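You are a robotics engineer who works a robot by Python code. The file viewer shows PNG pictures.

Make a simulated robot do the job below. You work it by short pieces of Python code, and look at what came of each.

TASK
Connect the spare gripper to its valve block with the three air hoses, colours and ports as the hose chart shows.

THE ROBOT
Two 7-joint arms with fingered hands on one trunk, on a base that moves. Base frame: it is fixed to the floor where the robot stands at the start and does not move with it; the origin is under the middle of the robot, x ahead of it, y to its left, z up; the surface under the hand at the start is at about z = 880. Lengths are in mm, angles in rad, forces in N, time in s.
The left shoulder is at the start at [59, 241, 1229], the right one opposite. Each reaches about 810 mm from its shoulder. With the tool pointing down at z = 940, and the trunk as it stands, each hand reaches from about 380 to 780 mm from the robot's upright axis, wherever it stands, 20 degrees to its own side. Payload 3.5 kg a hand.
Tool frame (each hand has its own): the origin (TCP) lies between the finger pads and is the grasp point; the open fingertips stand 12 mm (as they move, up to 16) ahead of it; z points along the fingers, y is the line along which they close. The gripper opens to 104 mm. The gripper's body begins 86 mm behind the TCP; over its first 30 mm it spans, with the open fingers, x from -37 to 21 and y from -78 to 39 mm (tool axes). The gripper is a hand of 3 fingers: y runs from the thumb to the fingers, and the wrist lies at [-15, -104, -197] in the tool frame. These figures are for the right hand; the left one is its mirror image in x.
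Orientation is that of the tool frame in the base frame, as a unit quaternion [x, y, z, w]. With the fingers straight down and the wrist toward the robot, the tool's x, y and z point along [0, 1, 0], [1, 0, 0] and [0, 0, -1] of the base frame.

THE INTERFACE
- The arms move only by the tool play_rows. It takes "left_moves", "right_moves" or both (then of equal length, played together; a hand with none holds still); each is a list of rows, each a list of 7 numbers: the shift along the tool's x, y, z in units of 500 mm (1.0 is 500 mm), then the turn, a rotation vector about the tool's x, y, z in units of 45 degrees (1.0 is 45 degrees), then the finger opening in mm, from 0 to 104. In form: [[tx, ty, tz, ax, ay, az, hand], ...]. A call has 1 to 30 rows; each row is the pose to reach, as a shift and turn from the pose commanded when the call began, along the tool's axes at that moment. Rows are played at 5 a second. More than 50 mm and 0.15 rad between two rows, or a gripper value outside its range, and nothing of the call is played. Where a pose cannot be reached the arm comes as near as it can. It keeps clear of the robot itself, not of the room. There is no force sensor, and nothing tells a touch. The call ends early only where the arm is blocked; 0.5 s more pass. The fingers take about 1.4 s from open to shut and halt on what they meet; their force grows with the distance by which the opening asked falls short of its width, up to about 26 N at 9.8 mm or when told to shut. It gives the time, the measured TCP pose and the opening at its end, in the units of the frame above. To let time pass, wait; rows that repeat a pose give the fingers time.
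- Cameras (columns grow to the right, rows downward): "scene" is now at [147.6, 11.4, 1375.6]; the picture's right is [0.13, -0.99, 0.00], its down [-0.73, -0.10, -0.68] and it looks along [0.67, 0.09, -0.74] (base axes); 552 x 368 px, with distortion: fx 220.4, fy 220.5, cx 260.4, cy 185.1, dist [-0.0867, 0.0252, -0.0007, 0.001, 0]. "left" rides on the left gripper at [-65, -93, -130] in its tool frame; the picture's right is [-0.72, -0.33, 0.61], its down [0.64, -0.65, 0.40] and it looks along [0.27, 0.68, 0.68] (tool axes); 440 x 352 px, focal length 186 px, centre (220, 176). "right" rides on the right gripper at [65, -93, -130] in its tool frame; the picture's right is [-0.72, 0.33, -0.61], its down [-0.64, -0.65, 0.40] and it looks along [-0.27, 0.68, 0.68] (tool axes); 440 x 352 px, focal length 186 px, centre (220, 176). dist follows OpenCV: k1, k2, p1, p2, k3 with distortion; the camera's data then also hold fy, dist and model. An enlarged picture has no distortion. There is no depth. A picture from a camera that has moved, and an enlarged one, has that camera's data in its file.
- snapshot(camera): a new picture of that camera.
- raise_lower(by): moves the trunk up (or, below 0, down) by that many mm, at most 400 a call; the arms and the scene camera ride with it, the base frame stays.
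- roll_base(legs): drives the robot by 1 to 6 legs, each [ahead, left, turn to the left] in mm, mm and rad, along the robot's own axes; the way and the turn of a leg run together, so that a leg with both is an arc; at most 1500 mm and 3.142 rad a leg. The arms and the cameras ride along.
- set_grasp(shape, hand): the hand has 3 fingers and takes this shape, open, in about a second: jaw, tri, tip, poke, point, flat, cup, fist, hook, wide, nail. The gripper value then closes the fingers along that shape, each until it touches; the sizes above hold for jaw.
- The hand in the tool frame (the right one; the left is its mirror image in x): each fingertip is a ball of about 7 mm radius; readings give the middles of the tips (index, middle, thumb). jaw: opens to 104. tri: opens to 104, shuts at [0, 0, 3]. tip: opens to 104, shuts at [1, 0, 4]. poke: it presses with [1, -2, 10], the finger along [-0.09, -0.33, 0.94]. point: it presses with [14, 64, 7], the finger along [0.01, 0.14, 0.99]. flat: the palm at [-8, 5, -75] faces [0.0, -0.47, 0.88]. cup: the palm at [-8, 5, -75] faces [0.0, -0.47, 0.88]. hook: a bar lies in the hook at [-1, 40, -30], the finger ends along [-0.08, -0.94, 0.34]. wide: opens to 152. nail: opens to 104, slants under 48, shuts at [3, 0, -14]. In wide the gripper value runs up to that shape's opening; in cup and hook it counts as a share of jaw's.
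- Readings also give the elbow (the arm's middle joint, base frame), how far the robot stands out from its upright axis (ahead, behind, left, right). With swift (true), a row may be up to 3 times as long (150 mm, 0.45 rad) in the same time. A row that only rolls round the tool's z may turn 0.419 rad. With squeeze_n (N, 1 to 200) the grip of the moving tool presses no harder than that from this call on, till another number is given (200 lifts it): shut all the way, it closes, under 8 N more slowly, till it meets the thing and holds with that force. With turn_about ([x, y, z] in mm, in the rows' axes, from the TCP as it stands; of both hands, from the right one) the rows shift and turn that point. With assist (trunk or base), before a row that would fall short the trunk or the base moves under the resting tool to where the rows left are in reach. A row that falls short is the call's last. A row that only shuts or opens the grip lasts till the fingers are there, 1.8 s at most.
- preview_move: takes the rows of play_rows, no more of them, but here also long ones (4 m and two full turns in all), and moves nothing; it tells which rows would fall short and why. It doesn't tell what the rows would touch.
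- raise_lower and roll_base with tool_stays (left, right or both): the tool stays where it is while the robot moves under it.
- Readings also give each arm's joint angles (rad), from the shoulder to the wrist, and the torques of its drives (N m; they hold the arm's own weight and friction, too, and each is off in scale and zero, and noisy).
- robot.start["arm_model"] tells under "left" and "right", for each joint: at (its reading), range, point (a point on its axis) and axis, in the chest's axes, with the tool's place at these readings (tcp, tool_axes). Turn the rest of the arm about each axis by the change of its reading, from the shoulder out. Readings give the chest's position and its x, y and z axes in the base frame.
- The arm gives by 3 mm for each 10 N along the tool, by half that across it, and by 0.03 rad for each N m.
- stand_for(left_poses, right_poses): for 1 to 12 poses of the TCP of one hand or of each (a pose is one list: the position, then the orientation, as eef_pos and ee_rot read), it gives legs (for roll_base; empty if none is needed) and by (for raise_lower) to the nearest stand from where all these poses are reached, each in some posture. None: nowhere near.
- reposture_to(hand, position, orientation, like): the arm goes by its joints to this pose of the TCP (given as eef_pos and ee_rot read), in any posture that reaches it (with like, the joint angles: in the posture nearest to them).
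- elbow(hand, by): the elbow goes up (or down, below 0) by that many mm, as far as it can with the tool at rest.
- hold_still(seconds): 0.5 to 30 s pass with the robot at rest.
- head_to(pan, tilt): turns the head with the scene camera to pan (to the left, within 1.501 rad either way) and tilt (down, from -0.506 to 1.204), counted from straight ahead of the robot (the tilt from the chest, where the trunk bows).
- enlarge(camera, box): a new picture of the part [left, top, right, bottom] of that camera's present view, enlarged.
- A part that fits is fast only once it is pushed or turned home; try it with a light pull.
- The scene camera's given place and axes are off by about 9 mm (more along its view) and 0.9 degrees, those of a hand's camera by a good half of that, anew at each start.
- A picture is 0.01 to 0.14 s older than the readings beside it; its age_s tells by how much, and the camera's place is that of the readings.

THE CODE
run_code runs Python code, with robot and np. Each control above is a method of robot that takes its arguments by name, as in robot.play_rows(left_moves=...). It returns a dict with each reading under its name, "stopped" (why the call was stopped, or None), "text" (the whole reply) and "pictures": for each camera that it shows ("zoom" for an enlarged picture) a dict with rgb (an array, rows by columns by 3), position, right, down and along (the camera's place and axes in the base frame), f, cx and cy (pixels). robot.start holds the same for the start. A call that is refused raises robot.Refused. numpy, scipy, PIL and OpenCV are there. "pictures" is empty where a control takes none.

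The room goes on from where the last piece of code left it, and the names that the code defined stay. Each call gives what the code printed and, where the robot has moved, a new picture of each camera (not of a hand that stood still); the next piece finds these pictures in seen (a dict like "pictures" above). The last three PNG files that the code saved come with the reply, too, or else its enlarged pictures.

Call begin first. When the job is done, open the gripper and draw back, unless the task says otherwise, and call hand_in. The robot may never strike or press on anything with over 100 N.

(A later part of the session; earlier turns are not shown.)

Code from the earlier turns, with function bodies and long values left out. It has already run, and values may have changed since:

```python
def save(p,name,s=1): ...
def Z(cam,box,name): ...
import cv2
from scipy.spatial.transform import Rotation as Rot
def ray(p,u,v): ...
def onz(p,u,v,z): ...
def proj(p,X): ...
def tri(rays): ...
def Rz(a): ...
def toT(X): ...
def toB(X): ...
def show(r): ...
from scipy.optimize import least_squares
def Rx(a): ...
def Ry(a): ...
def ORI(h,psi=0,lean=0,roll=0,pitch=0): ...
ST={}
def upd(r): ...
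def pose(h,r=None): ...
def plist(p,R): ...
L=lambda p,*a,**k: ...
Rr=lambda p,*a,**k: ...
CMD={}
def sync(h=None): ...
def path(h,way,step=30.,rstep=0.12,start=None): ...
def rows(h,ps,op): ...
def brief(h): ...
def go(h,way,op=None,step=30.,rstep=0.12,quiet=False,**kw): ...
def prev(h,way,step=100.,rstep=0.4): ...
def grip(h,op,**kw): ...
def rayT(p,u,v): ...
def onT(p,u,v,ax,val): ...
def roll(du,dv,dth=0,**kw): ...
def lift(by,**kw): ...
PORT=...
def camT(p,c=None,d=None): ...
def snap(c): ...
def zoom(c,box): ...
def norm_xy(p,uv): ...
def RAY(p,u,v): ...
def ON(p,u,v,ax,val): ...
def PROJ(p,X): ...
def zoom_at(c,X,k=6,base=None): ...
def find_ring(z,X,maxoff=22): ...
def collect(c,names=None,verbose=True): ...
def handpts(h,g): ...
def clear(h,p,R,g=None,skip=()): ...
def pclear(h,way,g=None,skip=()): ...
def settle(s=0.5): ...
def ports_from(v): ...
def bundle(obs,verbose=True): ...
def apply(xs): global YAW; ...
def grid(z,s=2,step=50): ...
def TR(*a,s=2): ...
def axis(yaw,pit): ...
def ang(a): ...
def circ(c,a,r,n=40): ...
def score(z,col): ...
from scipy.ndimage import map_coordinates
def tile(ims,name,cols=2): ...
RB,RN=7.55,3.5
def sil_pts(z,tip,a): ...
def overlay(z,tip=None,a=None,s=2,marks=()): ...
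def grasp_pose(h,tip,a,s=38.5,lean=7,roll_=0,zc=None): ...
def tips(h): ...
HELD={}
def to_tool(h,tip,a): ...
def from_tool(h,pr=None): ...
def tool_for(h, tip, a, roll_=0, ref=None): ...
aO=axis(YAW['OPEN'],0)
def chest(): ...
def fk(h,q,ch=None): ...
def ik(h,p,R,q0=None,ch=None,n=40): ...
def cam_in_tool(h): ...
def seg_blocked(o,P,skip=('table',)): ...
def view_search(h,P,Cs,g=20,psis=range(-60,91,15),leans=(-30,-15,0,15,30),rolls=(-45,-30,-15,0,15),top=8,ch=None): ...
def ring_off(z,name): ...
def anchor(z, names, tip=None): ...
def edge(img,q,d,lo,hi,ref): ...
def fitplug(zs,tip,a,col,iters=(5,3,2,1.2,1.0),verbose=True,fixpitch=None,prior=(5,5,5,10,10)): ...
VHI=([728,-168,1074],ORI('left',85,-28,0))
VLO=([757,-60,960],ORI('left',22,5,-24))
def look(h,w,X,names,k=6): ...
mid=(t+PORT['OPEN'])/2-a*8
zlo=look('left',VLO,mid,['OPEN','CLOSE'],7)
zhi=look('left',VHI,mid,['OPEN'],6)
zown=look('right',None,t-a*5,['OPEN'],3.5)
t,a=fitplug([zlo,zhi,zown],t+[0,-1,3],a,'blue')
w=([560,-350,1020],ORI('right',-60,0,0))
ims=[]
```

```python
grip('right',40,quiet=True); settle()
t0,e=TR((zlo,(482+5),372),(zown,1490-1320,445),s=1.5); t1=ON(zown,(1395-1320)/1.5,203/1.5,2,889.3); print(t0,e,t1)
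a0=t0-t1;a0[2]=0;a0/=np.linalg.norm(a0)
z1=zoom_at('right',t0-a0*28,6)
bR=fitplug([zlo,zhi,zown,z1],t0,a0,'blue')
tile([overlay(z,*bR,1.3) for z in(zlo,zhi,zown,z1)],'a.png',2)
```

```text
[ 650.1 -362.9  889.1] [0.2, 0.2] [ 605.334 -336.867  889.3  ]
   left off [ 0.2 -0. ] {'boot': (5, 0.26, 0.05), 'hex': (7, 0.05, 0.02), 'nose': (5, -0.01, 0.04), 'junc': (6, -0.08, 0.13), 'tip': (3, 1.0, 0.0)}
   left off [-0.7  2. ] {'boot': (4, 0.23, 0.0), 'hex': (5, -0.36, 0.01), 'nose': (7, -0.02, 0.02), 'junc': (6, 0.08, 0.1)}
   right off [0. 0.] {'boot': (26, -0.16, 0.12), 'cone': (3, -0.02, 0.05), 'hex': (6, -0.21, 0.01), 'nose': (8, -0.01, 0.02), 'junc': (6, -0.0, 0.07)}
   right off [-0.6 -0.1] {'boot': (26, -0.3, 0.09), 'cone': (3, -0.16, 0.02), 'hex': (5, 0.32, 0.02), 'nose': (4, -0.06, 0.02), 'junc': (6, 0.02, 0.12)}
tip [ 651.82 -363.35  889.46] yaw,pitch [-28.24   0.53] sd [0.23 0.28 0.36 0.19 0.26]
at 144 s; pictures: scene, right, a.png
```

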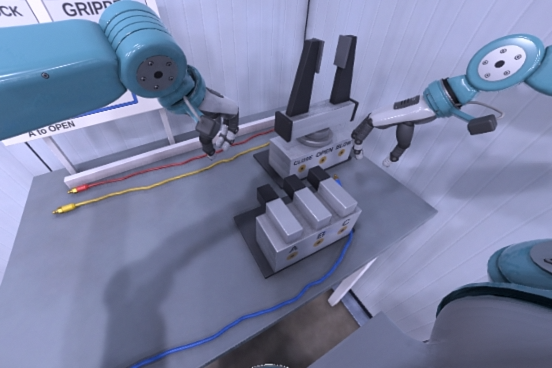

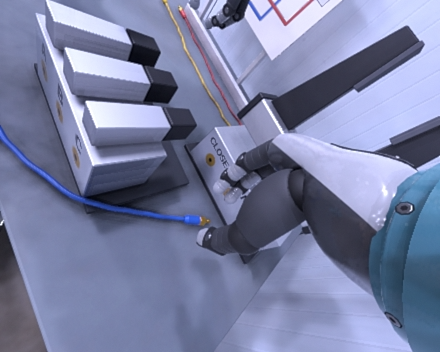

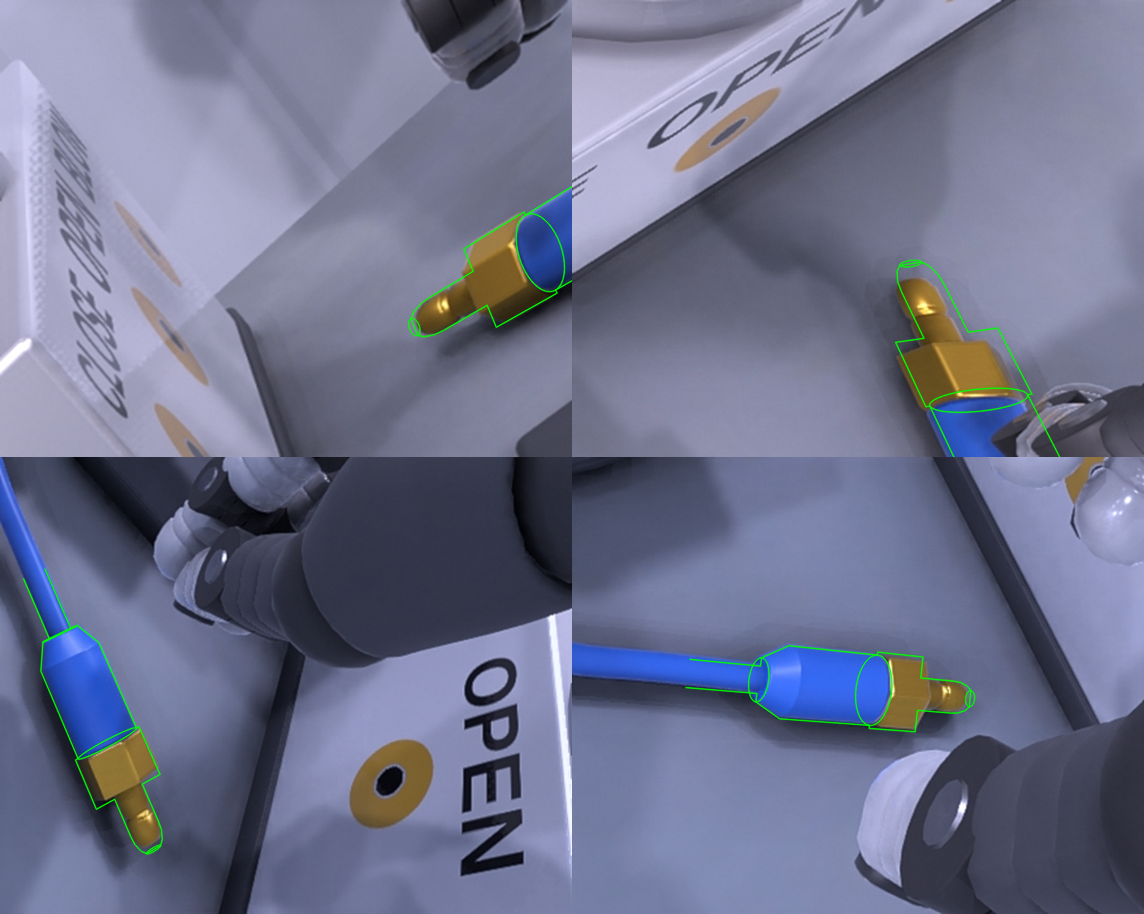

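```python
def handpts(h,g):
    s=1 if h=='right' else -1
    P=[(9.5,g/2+7,4,7.5),(-9.5,g/2+7,4,7.5),(0,-g/2-8,2.7,8),(10,g/2*0.8+17,-20,9),(-12,g/2*0.8+17,-20,9),(0,-g/2*0.8-22,-18,10),
       (11,g/2*0.5+24,-45,10),(-14,g/2*0.5+24,-45,10),(2,-g/2*0.45-30,-50,14),(8,22,-75,14),(-14,22,-75,14),(0,-35,-80,22),
       (-8,10,-100,27),(-8,-20,-105,29),(-8,-49,-110,29),(-12,-62,-140,36),(-15,-104,-197,50),(68,-100,-142,26)]
    P=np.array(P,float);P[:,0]*=s; return P
tipR=np.array([651.8,-363.3,889.4]);aR=axis(-28.2,0)
pg,Rg=grasp_pose('right',tipR,aR,s=36.5,lean=2,roll_=2.5)
way=[(pg+[-10,0,70],Rg),(pg+[0,0,15],Rg)]
print(pg,pclear('right',way+[(pg,Rg)],32,skip=('table',)))
go('right',way,op=32,step=20); settle(); brief('right')
z1=zoom_at('right',tipR-aR*30,5); t,a=fitplug([z1],tipR,aR,'blue',fixpitch=0,prior=(5,5,0.05,5,5))
print('in tool',to_tool('right',t,a)); save(overlay(z1,t,a,1.5),'a.png')
```

```text
[ 619.463 -346.124  892.695] (26.4, 'grip', 7)
right t=145.6 p=[ 618.3 -346.8  907. ] err=[-1.2 -0.7 -0.7] aerr=[-0.1  0.   0. ] open=32.5 elbow=[ 298. -463. 1153.] q=[ 1.    1.59 -1.01  1.74  2.17 -1.   -1.18] chest=[ 255.   79. 1158.]
right t=146.1 p=[ 618.  -346.9  907. ] err=[-1.5 -0.7 -0.7] aerr=[-0.1  0.   0. ] open=32.5 elbow=[ 298. -463. 1153.] q=[ 1.    1.59 -1.01  1.74  2.17 -1.   -1.18] chest=[ 255.   79. 1158.]
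   right off [ 0.6 -0.5] {'boot': (22, -0.12, 0.1), 'cone': (3, 0.07, 0.02), 'junc': (3, -0.06, 0.08)}
tip [ 650.1  -362.05  889.4 ] yaw,pitch [-27.49  -0.01] sd [0.97 0.87 0.05 0.58 0.1 ]
in tool (array([-34.835,   1.025,  18.9  ]), array([-0.999,  0.012,  0.036]))
at 146 s; pictures: scene, right, a.png
```

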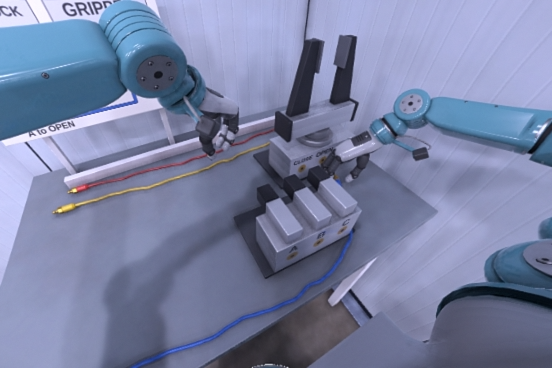

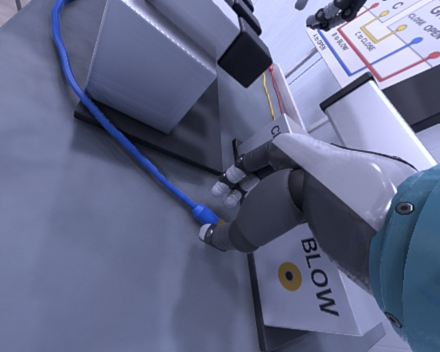

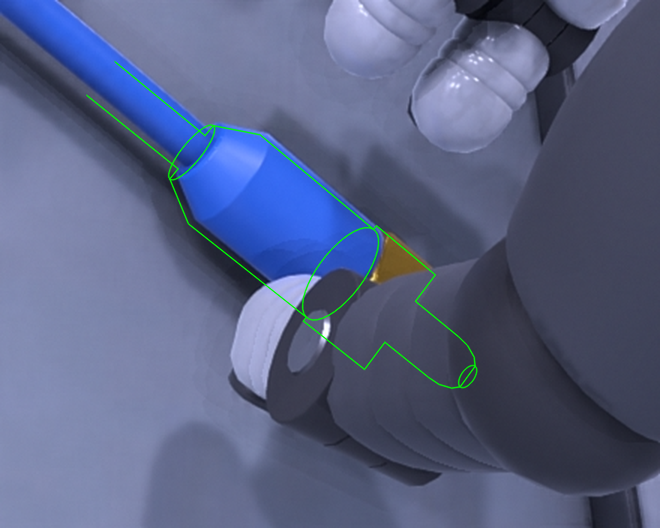

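```python
go('right',[(pg+[0,0.5,0.5],Rg)],step=5); print(tips('right').round(1))
go('right',[(pg+[0,0.5,-1.2],Rg)],step=5); print(tips('right').round(1))
grip('right',20,quiet=True); grip('right',0,squeeze_n=8); settle(); brief('right'); print(tips('right').round(1))
OWN={'right':[180,175,253,234],'left':[187,175,260,234]}
ims=[zoom('right',OWN['right'])['rgb']]
p0=CMD['right'][0].copy()
go('right',[(p0+[0,0,9],None)],step=3)
for i in range(4):
    settle(5.0); print(ST['t'],ST['right_opening'],ST['right_fingertips'])
    if i in(0,3): ims.append(zoom('right',OWN['right'])['rgb'])
tile(ims,'a.png',3)
```

```text
right t=147.1 p=[ 620.1 -346.3  894. ] err=[ 0.6 -0.7  0.8] aerr=[-0.1  0.   0. ] open=32.5 elbow=[ 299. -463. 1149.] q=[ 0.97  1.58 -1.03  1.73  2.17 -0.97 -1.2 ] chest=[ 255.   79. 1158.]
[[ 623.8 -322.1  890.6]
 [ 638.7 -330.3  891.5]
 [ 608.8 -366.4  890.2]]
right t=147.5 p=[ 620.  -346.3  893.9] err=[ 0.5 -0.6  2.4] aerr=[-0.1  0.   0. ] open=32.5 elbow=[ 299. -463. 1149.] q=[ 0.97  1.58 -1.03  1.73  2.17 -0.97 -1.2 ] chest=[ 255.   79. 1158.]
[[ 623.7 -322.1  890.5]
 [ 638.6 -330.2  891.4]
 [ 608.7 -366.4  890.1]]
right t=149.6 p=[ 618.8 -346.4  892. ] err=[-0.6 -0.7  0.5] aerr=[-0.1  0.   0. ] open=15.9 elbow=[ 299. -463. 1149.] q=[ 0.97  1.58 -1.03  1.73  2.18 -0.96 -1.2 ] chest=[ 255.   79. 1158.]
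right t=150.2 p=[ 618.8 -346.2  892.3] err=[-0.7 -0.5  0.8] aerr=[-0.1  0.   0. ] open=14.3 elbow=[ 299. -463. 1149.] q=[ 0.97  1.58 -1.03  1.73  2.18 -0.96 -1.2 ] chest=[ 255.   79. 1158.]
[[ 617.2 -332.1  890.1]
 [ 631.9 -340.   890.1]
 [ 612.1 -357.9  889.7]]
right t=151.2 p=[ 618.7 -346.4  900.6] err=[-0.7 -0.8  0.1] aerr=[-0.1  0.   0. ] open=14.3 elbow=[ 301. -462. 1154.] q=[ 0.98  1.58 -1.02  1.74  2.17 -0.98 -1.19] chest=[ 255.   79. 1158.]
156.3 14.2 [[8.9, 11.7, 4.7], [-8.5, 11.5, 3.0], [0.8, -14.9, 1.3]]
161.4 13.7 [[8.6, 13.5, 4.1], [-9.5, 12.3, 3.9], [0.1, -13.3, 1.8]]
166.4 14.5 [[8.6, 13.5, 4.1], [-9.0, 12.2, 2.9], [0.1, -13.3, 1.8]]
171.4 14.5 [[8.6, 13.5, 4.1], [-9.0, 12.2, 2.9], [0.8, -12.1, 1.7]]
at 171 s; pictures: scene, right, a.png
```

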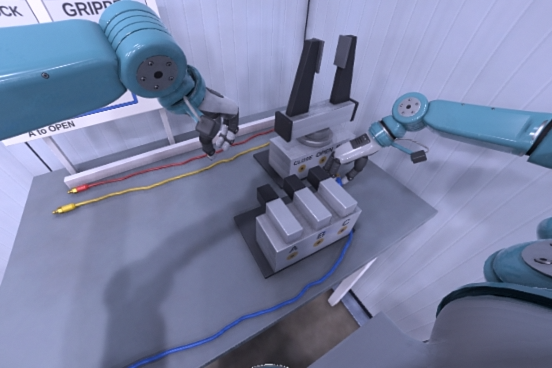

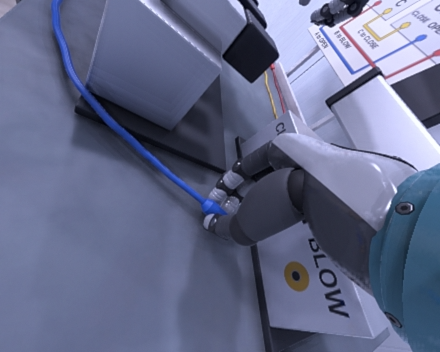

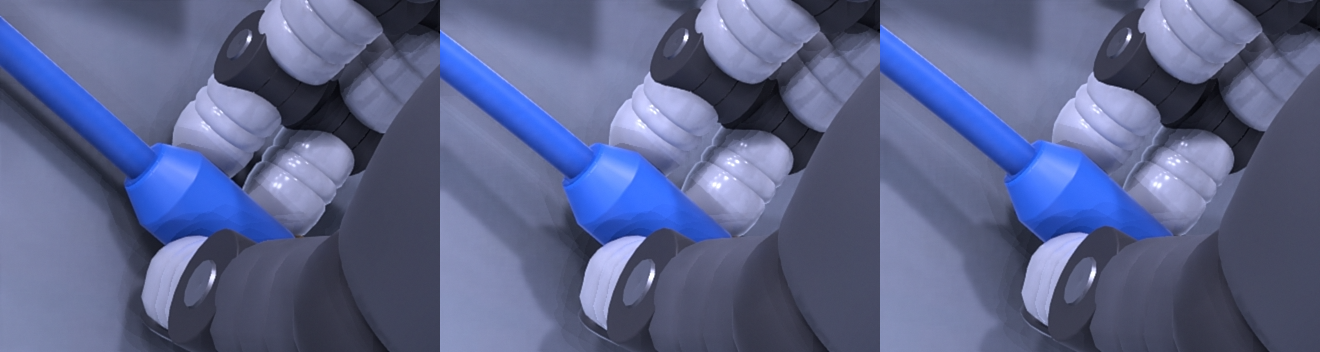

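```python
def ring_off(z,name,dbg=False):
    im=cv2.GaussianBlur(z['rgb'].astype(np.float32),(0,0),0.7); s=(im[...,0]-im[...,2])/(im.sum(2)+30)
    E=PROJ(z,circ(PORT[name],axis(YAW[name],0),11.55,80)).astype(np.float32); o,R=camT(z); px=z['f']/((PORT[name]-o)@R[:,2]); H,W=s.shape
    if E.min()<2 or E[:,0].max()>W-3 or E[:,1].max()>H-3: return None
    m=np.zeros(s.shape,np.uint8); cv2.fillPoly(m,[np.round(E).astype(np.int32)],1); k=int(4*px)|1
    roi=cv2.dilate(m,cv2.getStructuringElement(cv2.MORPH_ELLIPSE,(2*k+1,2*k+1)))>0
    hi=np.percentile(s[roi],100*(1-0.4*m.sum()/roi.sum())); lo=np.percentile(s[roi],30)
    if hi-lo<0.04: return None
    mk=((s>(hi+lo)/2)&roi).astype(np.uint8); cs,_=cv2.findContours(mk,cv2.RETR_EXTERNAL,cv2.CHAIN_APPROX_NONE)
    if not cs: return None
    cs=[c for c in cs if cv2.contourArea(c)>0.12*m.sum()]
    if not cs: return None
    hull=cv2.convexHull(np.vstack(cs)); M=cv2.moments(hull); Me=cv2.moments(E); ratio=M['m00']/Me['m00']
    if dbg: print('ratio',ratio)
    if not 0.85<ratio<1.15: return None
    return (np.array([M['m10'],M['m01']])/M['m00']-np.array([Me['m10'],Me['m01']])/Me['m00'])/px
print(ring_off(zlo,'OPEN',1),ring_off(zhi,'OPEN',1),ring_off(zown,'OPEN',1))
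HELD['right']=(Rg.T@(tipR+[0,0,9]-(pg+[-0.7,-0.2,8.3])),Rg.T@aR); print(HELD['right'])
def tool_for(h,tip,a,roll_=0,ref=None):
    t,at=HELD[h]; at=at/np.linalg.norm(at)
    R=ORI(h,ang(a)[0],0,roll_) if ref is None else ref
    v=np.cross(R@at,a); s=np.linalg.norm(v)
    if s>1e-9: R=Rot.from_rotvec(v/s*np.arctan2(s,(R@at)@a)).as_matrix()@R
    return tip-R@t,R
aI=axis(YAW['OPEN'],2)
for rl in(-25,-15,-5,0,5,10):
    P=tool_for('right',PORT['OPEN']+aO*14,aI,rl); print(rl,clear('right',*P,15),clear('right',*P,15,skip=('grip',)),(P[0]+P[1]@[-15,-104,-197]).round(0))
```

```text
ratio 1.0634305078509627
ratio 1.0068407367168934
ratio 1.0364997978378765
[0.28  0.573] [-0.828  2.225] [ 0.029 -0.007]
(array([-37.023,   0.537,   3.915]), array([-0.999, -0.   ,  0.035]))
-25 (1.5, 'grip', 7) (9.8, 'gfingR', 16) [ 659. -345. 1155.]
-15 (1.6, 'grip', 7) (5.3, 'gfingR', 16) [ 660. -384. 1150.]
-5 (1.8, 'grip', 7) (4.4, 'gfingR', 16) [ 661. -421. 1138.]
0 (2.0, 'grip', 7) (6.4, 'cross', 15) [ 661. -439. 1130.]
5 (2.7, 'grip', 7) (5.2, 'cross', 15) [ 662. -456. 1120.]
10 (3.1, 'grip', 4) (4.7, 'cross', 15) [ 662. -472. 1109.]
at 171 s; pictures: none, as the robot has not moved
```

```python
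pre=tool_for('right',PORT['OPEN']-aO*18,aI,3)
way=[(CMD['right'][0]+[-5,0,30],None),pre]
print(pclear('right',way,15,skip=('table',)))
go('right',way,step=10,rstep=0.06); settle(); brief('right'); print(ST['stands out'])
def measure(h,name,col,views,other=None,own=True,show='a.png',extra=()):
    other=other or ('left' if h=='right' else 'right')
    t,a=from_tool(h); mid=(t+PORT[name])/2-a*8; zs=[]
    for w in views: zs.append(look(other,w,mid,[name],6))
    zs+=list(extra)
    if own:
        z=zoom_at(h,t-a*42,6); zb=snap(h)
        for n in sorted(PORT,key=lambda n:np.linalg.norm(PORT[n]-t))[:3]:
            zr_=zoom_at(h,PORT[n],4,zb)
            off=ring_off(zr_,n) if zr_ else None
            if off is not None:
                z['position']=np.array(z['position'],float)-toB(camT(z)[1][:,:2]@off); z['sig']=0.4; print('own anchor',n,off); break
        zs.append(z)
    t,a=fitplug(zs,t,a,col); HELD[h]=to_tool(h,t,a)
    an=axis(YAW[name],0); d=t-PORT[name]; lat=np.cross([0,0,1.],an)
    print('along %.2f  lateral(left+) %.2f  height %.2f | yaw err %.2f pitch %.2f'%(d@an,d@lat,d[2],ang(a)[0]-YAW[name],ang(a)[1]),'held',HELD[h],'open',ST[h+'_opening'])
    if show: tile([overlay(z,t,a,1.3,[name]) for z in zs],show,3)
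    return t,a
t,a=measure('right','OPEN','blue',[VLO,VHI])
```

```text
(29.7, 'grip', 7)
right t=174.3 p=[ 626.1 -335.9  933.9] err=[-0.6 -0.3  1.4] aerr=[ 0.1 -0.1 -0.2] open=13.8 elbow=[ 347. -451. 1124.] q=[ 1.16  1.38 -0.99  1.52  2.16 -1.46 -1.53] chest=[ 254.   79. 1160.]
right t=174.8 p=[ 625.9 -335.8  933.8] err=[-0.8 -0.3  1.3] aerr=[ 0.1 -0.1 -0.2] open=13.8 elbow=[ 347. -451. 1124.] q=[ 1.16  1.38 -0.99  1.52  2.16 -1.45 -1.53] chest=[ 254.   79. 1160.]
[548.0, 240.0, 294.0, 603.0]
left anchor [-0.35  0.53]
left anchor [0.81 1.99]
own anchor BLOW [-0.327 -2.126]
   left off [ 0.  -0.1] {'boot': (8, 0.09, 0.23), 'hex': (3, -0.15, 0.02), 'nose': (8, 0.02, 0.03), 'tip': (3, 0.11, 0.0)}
   left off [-0.1 -0. ] {'hex': (2, -0.5, 0.0), 'nose': (8, 0.02, 0.1), 'tip': (3, -0.1, 0.0)}
   right off [-0.2  0.3] {'boot': (16, 0.08, 0.26), 'cone': (3, 0.02, 0.01)}
tip [ 663.39 -335.79  929.8 ] yaw,pitch [-0.74  2.48] sd [0.12 0.24 0.19 0.45 0.27]
along -18.49  lateral(left+) -1.32  height -1.36 | yaw err -1.39 pitch 2.48 held (array([-37.073,  -0.99 ,   6.244]), array([-0.999, -0.028,  0.027])) open 12.0
at 179 s; pictures: scene, right, left, a.png
```

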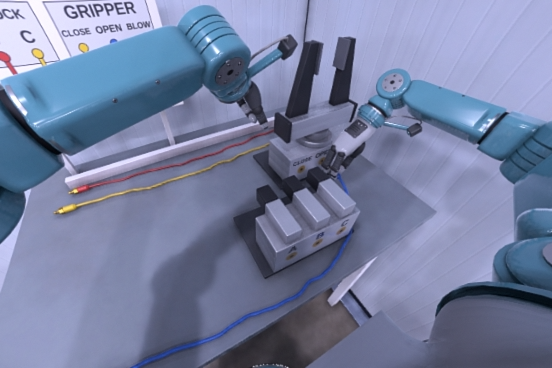

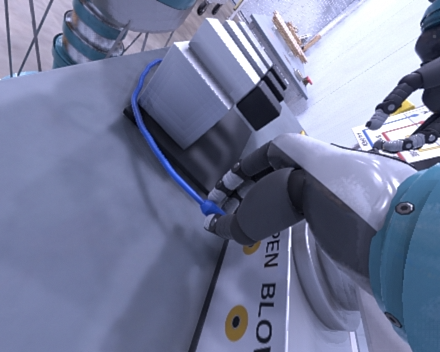

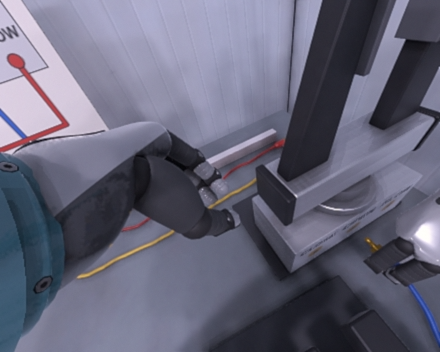

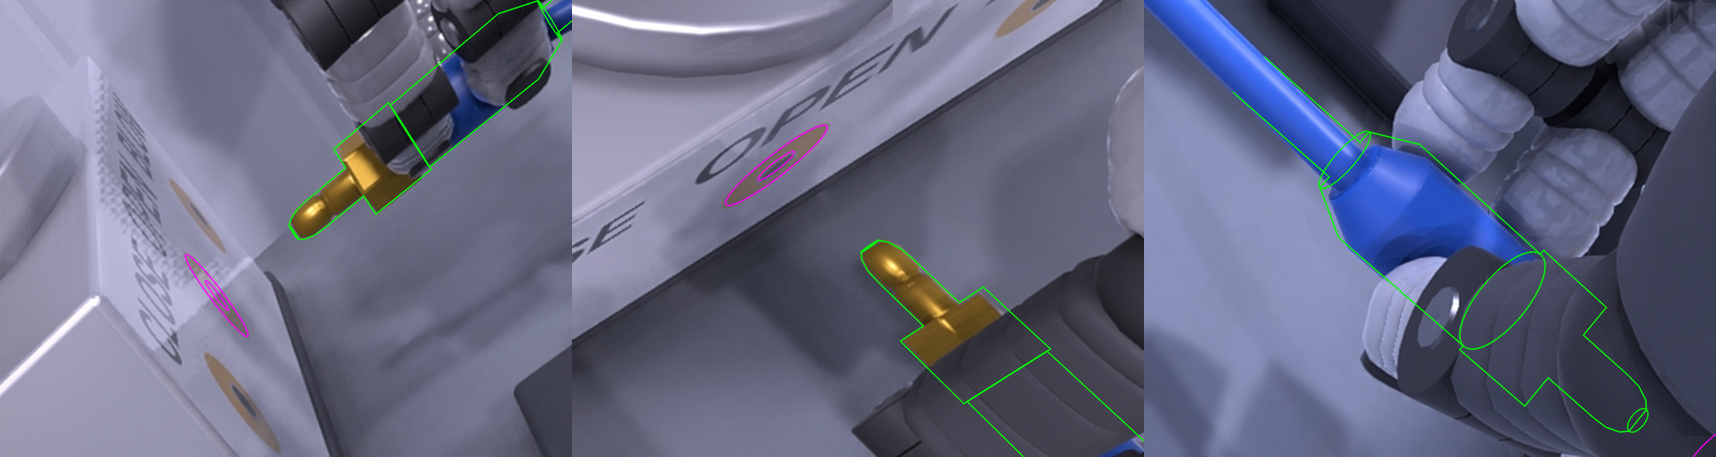

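```python
def shift(h,d,step=3,**k): return go(h,[(CMD[h][0]+np.array(d,float),None)],step=step,**k)
p0=CMD['right'][0]+np.array([0,1.3,1.6])
ps=[(p0+aO*12,None),(p0+aO*25.5,None)]
go('right',ps,step=5)
z=zoom_at('left',PORT['OPEN']-aO*8,6); anchor(z,['OPEN']); t,a=from_tool('right')
z2=zoom('right',OWN['right'])
tile([overlay(z,t,a,1.5,['OPEN']),overlay(z2,t,a,1.5)],'a.png'); print(t-PORT['OPEN'],ST['right_joint torques'])
```

```text
right t=180.9 p=[ 650.7 -333.   934.6] err=[-1.5  1.   0.5] aerr=[0.1 0.1 0.5] open=13.7 elbow=[ 374. -446. 1117.] q=[ 1.2   1.28 -0.98  1.41  2.11 -1.52 -1.53] chest=[ 253.   79. 1163.]
[ 6.247  1.31  -0.305] [12.18, 9.83, 7.09, -1.9, 0.16, 0.58, -0.01]
at 181 s; pictures: scene, right, a.png
```

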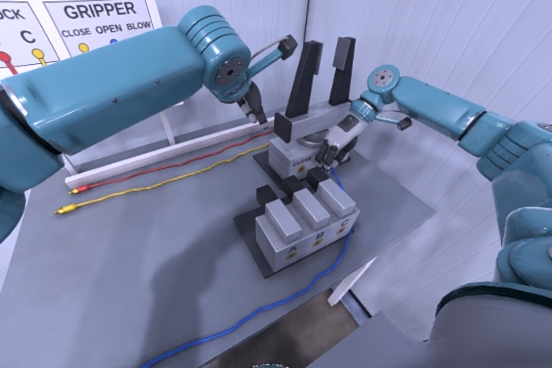

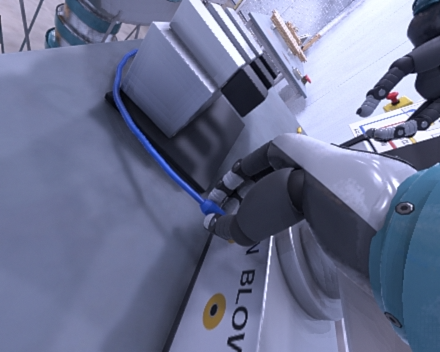

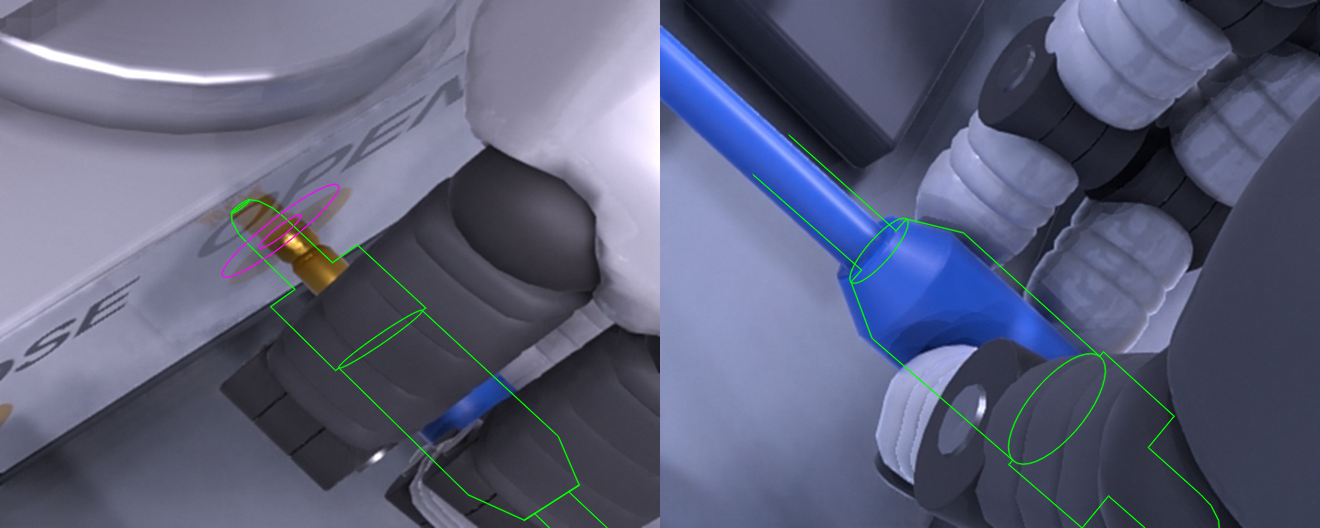

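```python
zh=zoom_at('left',PORT['OPEN']-aO*5,12)
zl_=look('left',VLO,PORT['OPEN']-aO*8,['CLOSE'],12)
brief('right')
tile([overlay(zh,s=1.5),overlay(zl_,s=1.5)],'a.png')
```

```text
left anchor None
right t=184.1 p=[ 651.1 -333.2  934.6] err=[-1.1  0.8  0.5] aerr=[ 0.  -0.   0.4] open=13.5 elbow=[ 374. -446. 1117.] q=[ 1.2   1.28 -0.98  1.41  2.11 -1.52 -1.53] chest=[ 253.   79. 1162.]
at 184 s; pictures: scene, left, a.png
```

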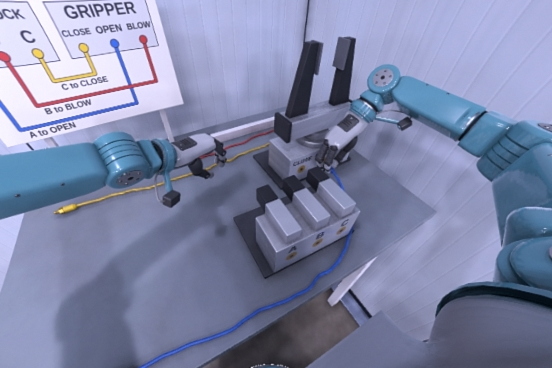

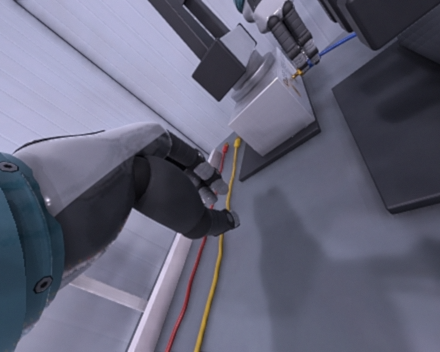

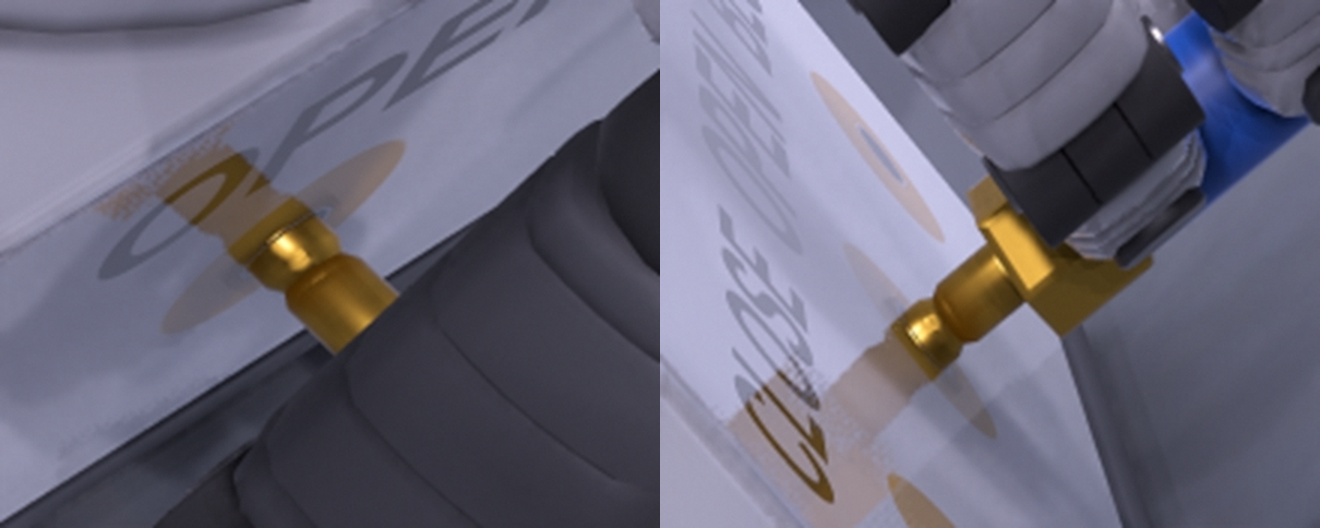

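```python
def force(h,tau0):
    p,R,J=fk(h,ST[h+'_joint angles']); Jv=np.array([np.cross(a,p-o) for o,a in J])/1000
    return np.linalg.lstsq(Jv,np.array(ST[h+'_joint torques'])-np.array(tau0),rcond=None)[0].round(1)
tau0=ST['right_joint torques']; print(tau0)
grip('right',0,squeeze_n=18)
ims=[]
for k in range(2):
    shift('right',aO*4,step=2); print('F',force('right',tau0))
    ims.append(overlay(zoom_at('left',PORT['OPEN']-aO*8,9),s=1.2)); ims.append(overlay(zoom('right',OWN['right']),s=1.2))
tile(ims,'a.png')
```

```text
[11.32, 9.8, 6.91, -1.19, 0.27, 0.6, 0.01]
right t=184.8 p=[ 650.4 -334.4  934.7] err=[-1.8 -0.5  0.6] aerr=[ 0.  -0.   0.4] open=11.3 elbow=[ 374. -446. 1117.] q=[ 1.2   1.28 -0.98  1.41  2.11 -1.52 -1.53] chest=[ 253.   79. 1162.]
right t=185.6 p=[ 653.7 -334.5  935.7] err=[-2.5 -0.6  1.6] aerr=[0.  0.1 0.4] open=11.0 elbow=[ 379. -443. 1116.] q=[ 1.21  1.26 -0.98  1.39  2.1  -1.52 -1.53] chest=[ 253.   79. 1162.]
F [ 3.7  0.4 -0.2]
right t=186.5 p=[ 653.6 -333.7  934.6] err=[-6.6  0.1  0.5] aerr=[-0.1  0.3  0.5] open=10.9 elbow=[ 381. -436. 1114.] q=[ 1.22  1.25 -0.98  1.38  2.09 -1.54 -1.53] chest=[ 252.   80. 1162.]
F [10.8  2.  -1.8]
at 187 s; pictures: scene, right, a.png
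```

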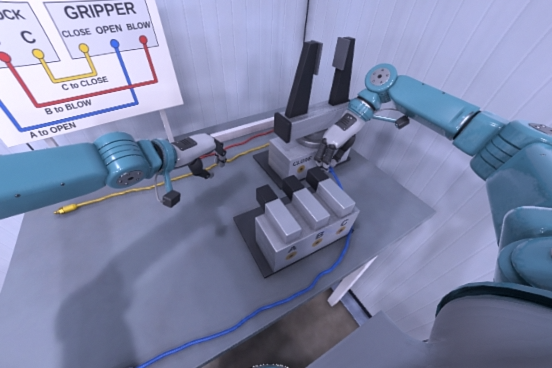

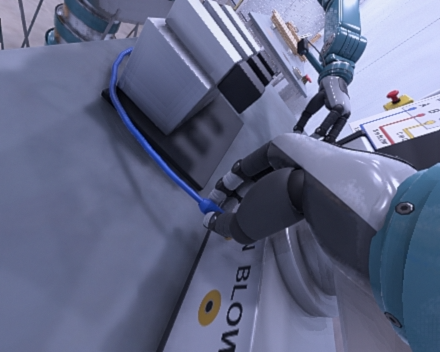

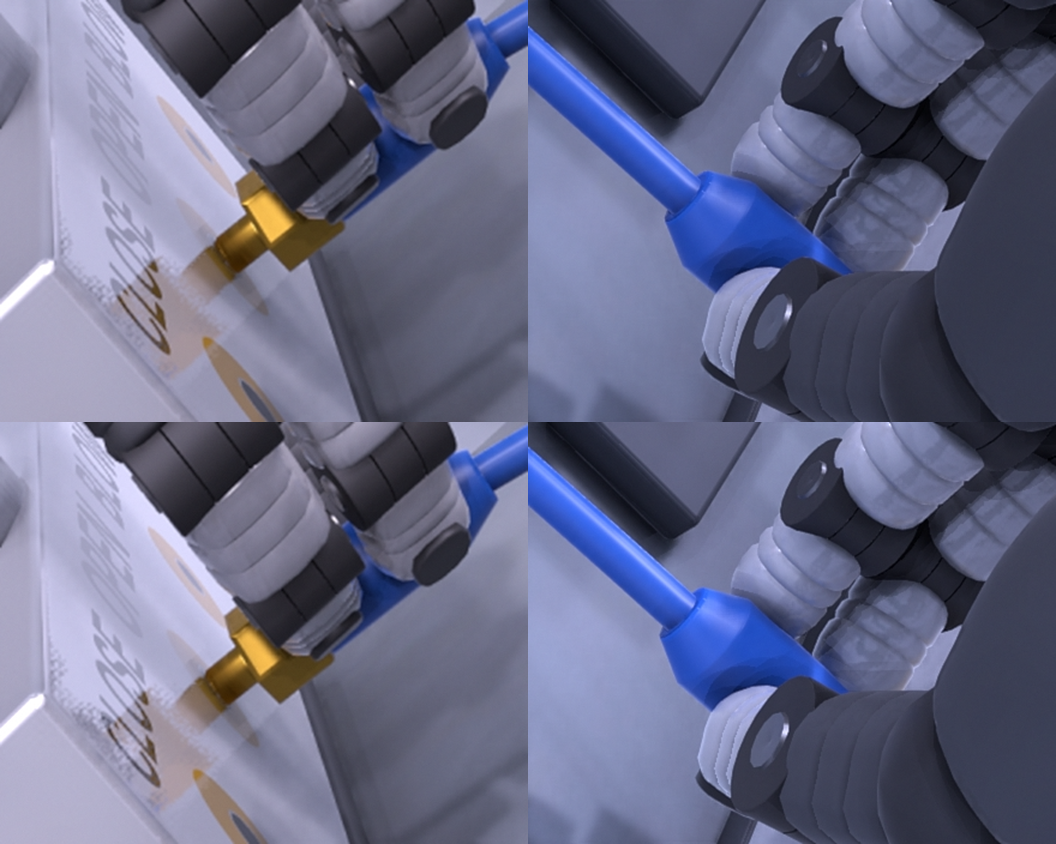

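```python
print(np.array(ST['right_joint torques'])-tau0, ST['stands out'],ST['right_fingertips'])
p,R,J=fk('right',ST['right_joint angles']); print('per 10N at tip',np.array([np.cross(a,p-o) for o,a in J])[:,0]/100); print('per 10N at wrist',np.array([np.cross(a,J[5][0]-o) for o,a in J])[:,0]/100)
tile([overlay(zoom_at('scene',[700,-420,1090],4),s=1.5),overlay(zoom_at('left',[690,-350,1000],3),s=1.5),overlay(zoom('right',[300,220,440,352]),s=1.5)],'a.png')
```

```text
[ 2.25 -3.21  1.17 -1.   -0.27  1.54 -0.3 ] [593.0, 240.0, 335.0, 594.0] [[8.0, 12.3, 4.2], [-8.4, 10.8, 3.0], [1.8, -11.6, 2.1]]
per 10N at tip [ 2.234 -1.509  1.853 -0.724 -0.203  2.198 -0.36 ]
per 10N at wrist [ 0.315 -2.504 -0.148  0.069 -0.     0.    -0.001]
at 189 s; pictures: a.png
```

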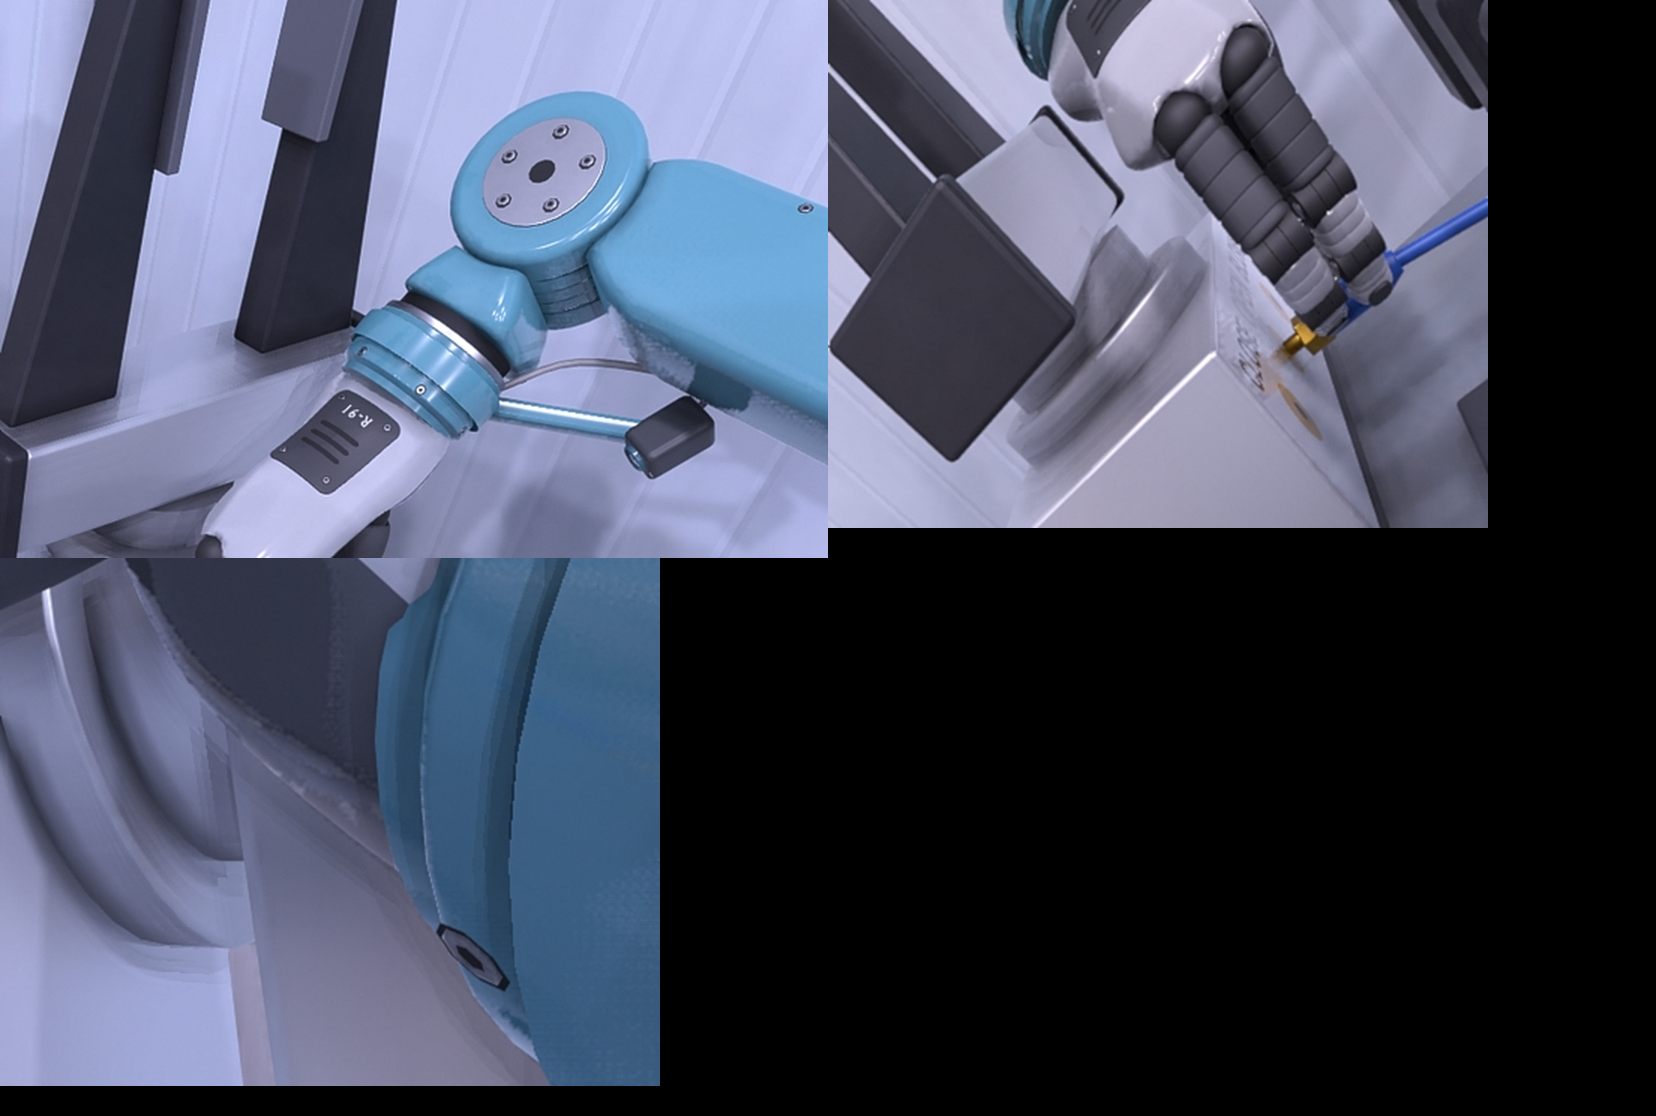

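```python
ims=[]
for k in range(2):
    shift('right',aO*3,step=1.5,squeeze_n=26); print('F',force('right',tau0),np.round(np.array(ST['right_joint torques'])-tau0,2))
    ims.append(overlay(zoom_at('left',PORT['OPEN']-aO*8,9),s=1.2)); ims.append(overlay(zoom('right',OWN['right']),s=1.2))
tile(ims,'a.png')
```

```text
right t=189.7 p=[ 656.7 -334.4  936.5] err=[-6.4 -0.5  2.4] aerr=[0.1 0.5 0.6] open=8.4 elbow=[ 384. -443. 1114.] q=[ 1.22  1.24 -0.98  1.37  2.09 -1.54 -1.53] chest=[ 252.   80. 1162.]
F [13.2  3.5 -2.9] [ 2.27 -4.31  1.31 -0.65 -0.36  2.12 -0.36]
right t=190.4 p=[ 658.2 -332.7  935.2] err=[-8.   1.1  1.1] aerr=[0.1 0.5 0.6] open=8.2 elbow=[ 386. -439. 1116.] q=[ 1.23  1.24 -0.98  1.35  2.09 -1.55 -1.53] chest=[ 251.   80. 1162.]
F [17.4  3.3 -5.2] [ 2.39 -5.3   1.35 -1.47 -0.76  2.64 -0.49]
at 190 s; pictures: scene, right, a.png
```

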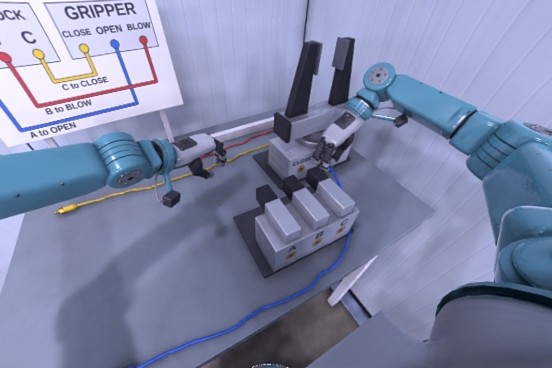

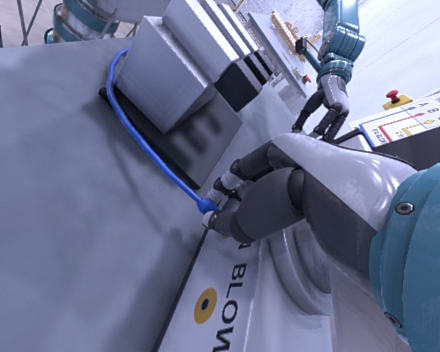

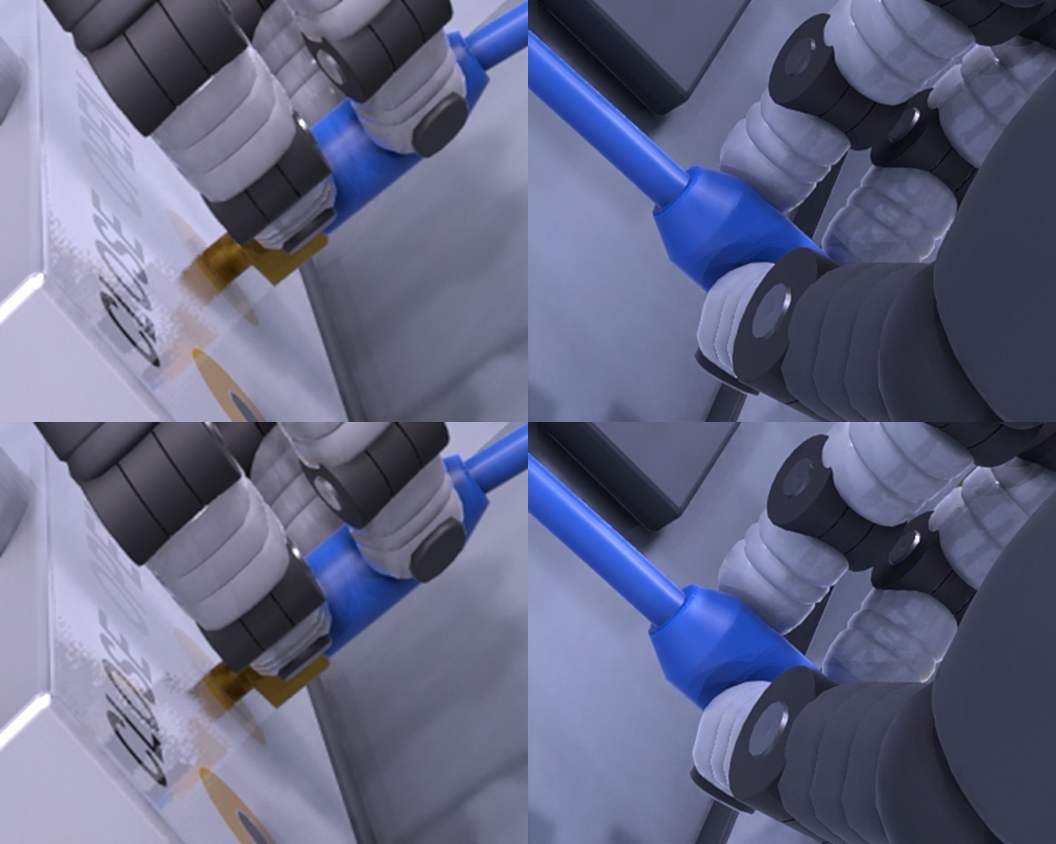

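```python
ims=[]
def two(h='right',o='left',name='OPEN',k=9):
    an=axis(YAW[name],0); ims.append(overlay(zoom_at(o,PORT[name]-an*12,k),s=1.2)); ims.append(overlay(zoom(h,OWN[h]),s=1.2))
shift('right',-aO*6+[0,0,0.5],step=2,squeeze_n=8); settle(); brief('right'); print('F',force('right',tau0)); two()
grip('right',17); settle(); two()
tile(ims,'a.png')
```

```text
right t=191.7 p=[ 658.1 -332.5  935.5] err=[-2.1  1.4  0.9] aerr=[ 0.1 -0.   0.4] open=9.8 elbow=[ 380. -441. 1115.] q=[ 1.22  1.25 -0.97  1.37  2.09 -1.54 -1.53] chest=[ 251.   81. 1161.]
right t=192.2 p=[ 658.1 -332.4  935.4] err=[-2.1  1.5  0.8] aerr=[ 0.1 -0.   0.4] open=10.1 elbow=[ 384. -437. 1111.] q=[ 1.22  1.25 -0.97  1.37  2.09 -1.54 -1.53] chest=[ 251.   81. 1161.]
F [ 0.6  1.2 -3.2]
right t=193.6 p=[ 658.6 -334.9  934.9] err=[-1.6 -1.   0.3] aerr=[ 0.1 -0.1  0.2] open=16.3 elbow=[ 384. -438. 1116.] q=[ 1.22  1.25 -0.97  1.37  2.09 -1.53 -1.53] chest=[ 254.   79. 1163.]
at 194 s; pictures: scene, right, a.png
```

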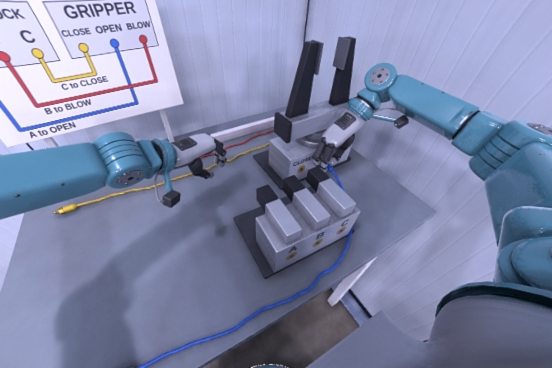

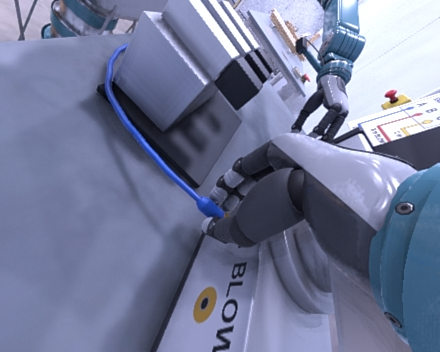

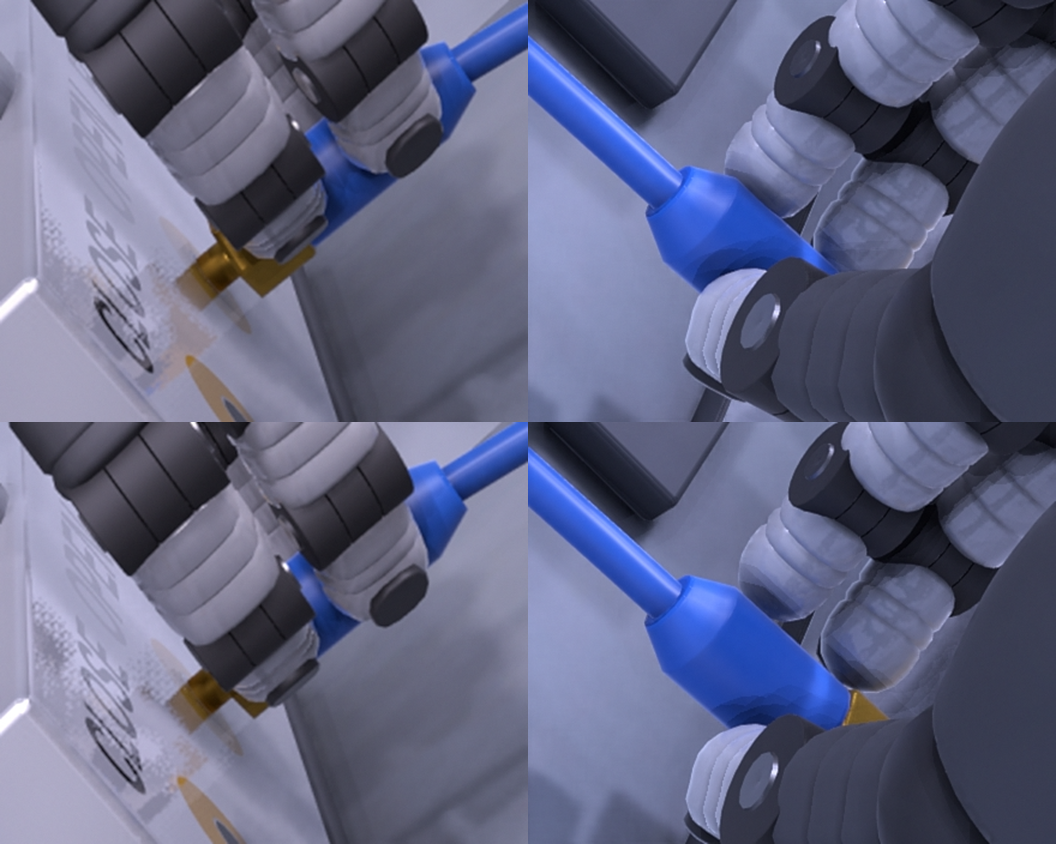

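```python
grip('right',26,quiet=True)
go('right',[(CMD['right'][0]+[-12,0,0],None),(CMD['right'][0]+[-30,0,45],None)],step=8); settle()
def depth(name,col,cams_,d0=11,show='a.png',k=7):
    an=axis(YAW[name],0); t=PORT[name]+an*d0; zs=[]
    for c in cams_:
        z=zoom_at(c,t-an*28,k if c!='scene' else 9)
        if z is not None: zs.append(z)
    return zs,t,an
zs_,t,an=depth('OPEN','blue',['left','right','scene'])
t,a=fitplug(zs_,t,an,'blue'); print(t-PORT['OPEN'])
tile([overlay(z,t,a,1.3,['OPEN']) for z in zs_]+[overlay(z,s=1.3) for z in zs_],'a.png',3)
```

```text
right t=197.0 p=[ 629.7 -334.2  980.9] err=[-0.5 -0.3  1.3] aerr=[ 0.1 -0.1  0.2] open=25.6 elbow=[ 353. -452. 1133.] q=[ 1.23  1.36 -0.92  1.52  2.15 -1.57 -1.44] chest=[ 253.   79. 1163.]
   left off [-0.6  0. ] {'boot': (26, 0.44, 0.07), 'cone': (3, 0.08, 0.02), 'hex': (5, 0.03, 0.02), 'nose': (3, -0.04, 0.16), 'junc': (6, 0.0, 0.02)}
   right off [-0.2 -1.2] {'boot': (13, 0.05, 0.09), 'cone': (3, 0.06, 0.01), 'nose': (1, -0.08, 0.0), 'junc': (3, 0.05, 0.02)}
   scene off [0.7 0. ] {'boot': (26, 0.17, 0.13), 'cone': (3, 0.08, 0.02), 'hex': (6, 0.33, 0.16), 'junc': (6, 0.01, 0.06)}
tip [ 693.05 -333.99  930.69] yaw,pitch [-0.72  2.09] sd [0.45 0.63 0.6  0.29 0.24]
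[11.181  0.264 -0.473]
at 198 s; pictures: scene, right
```

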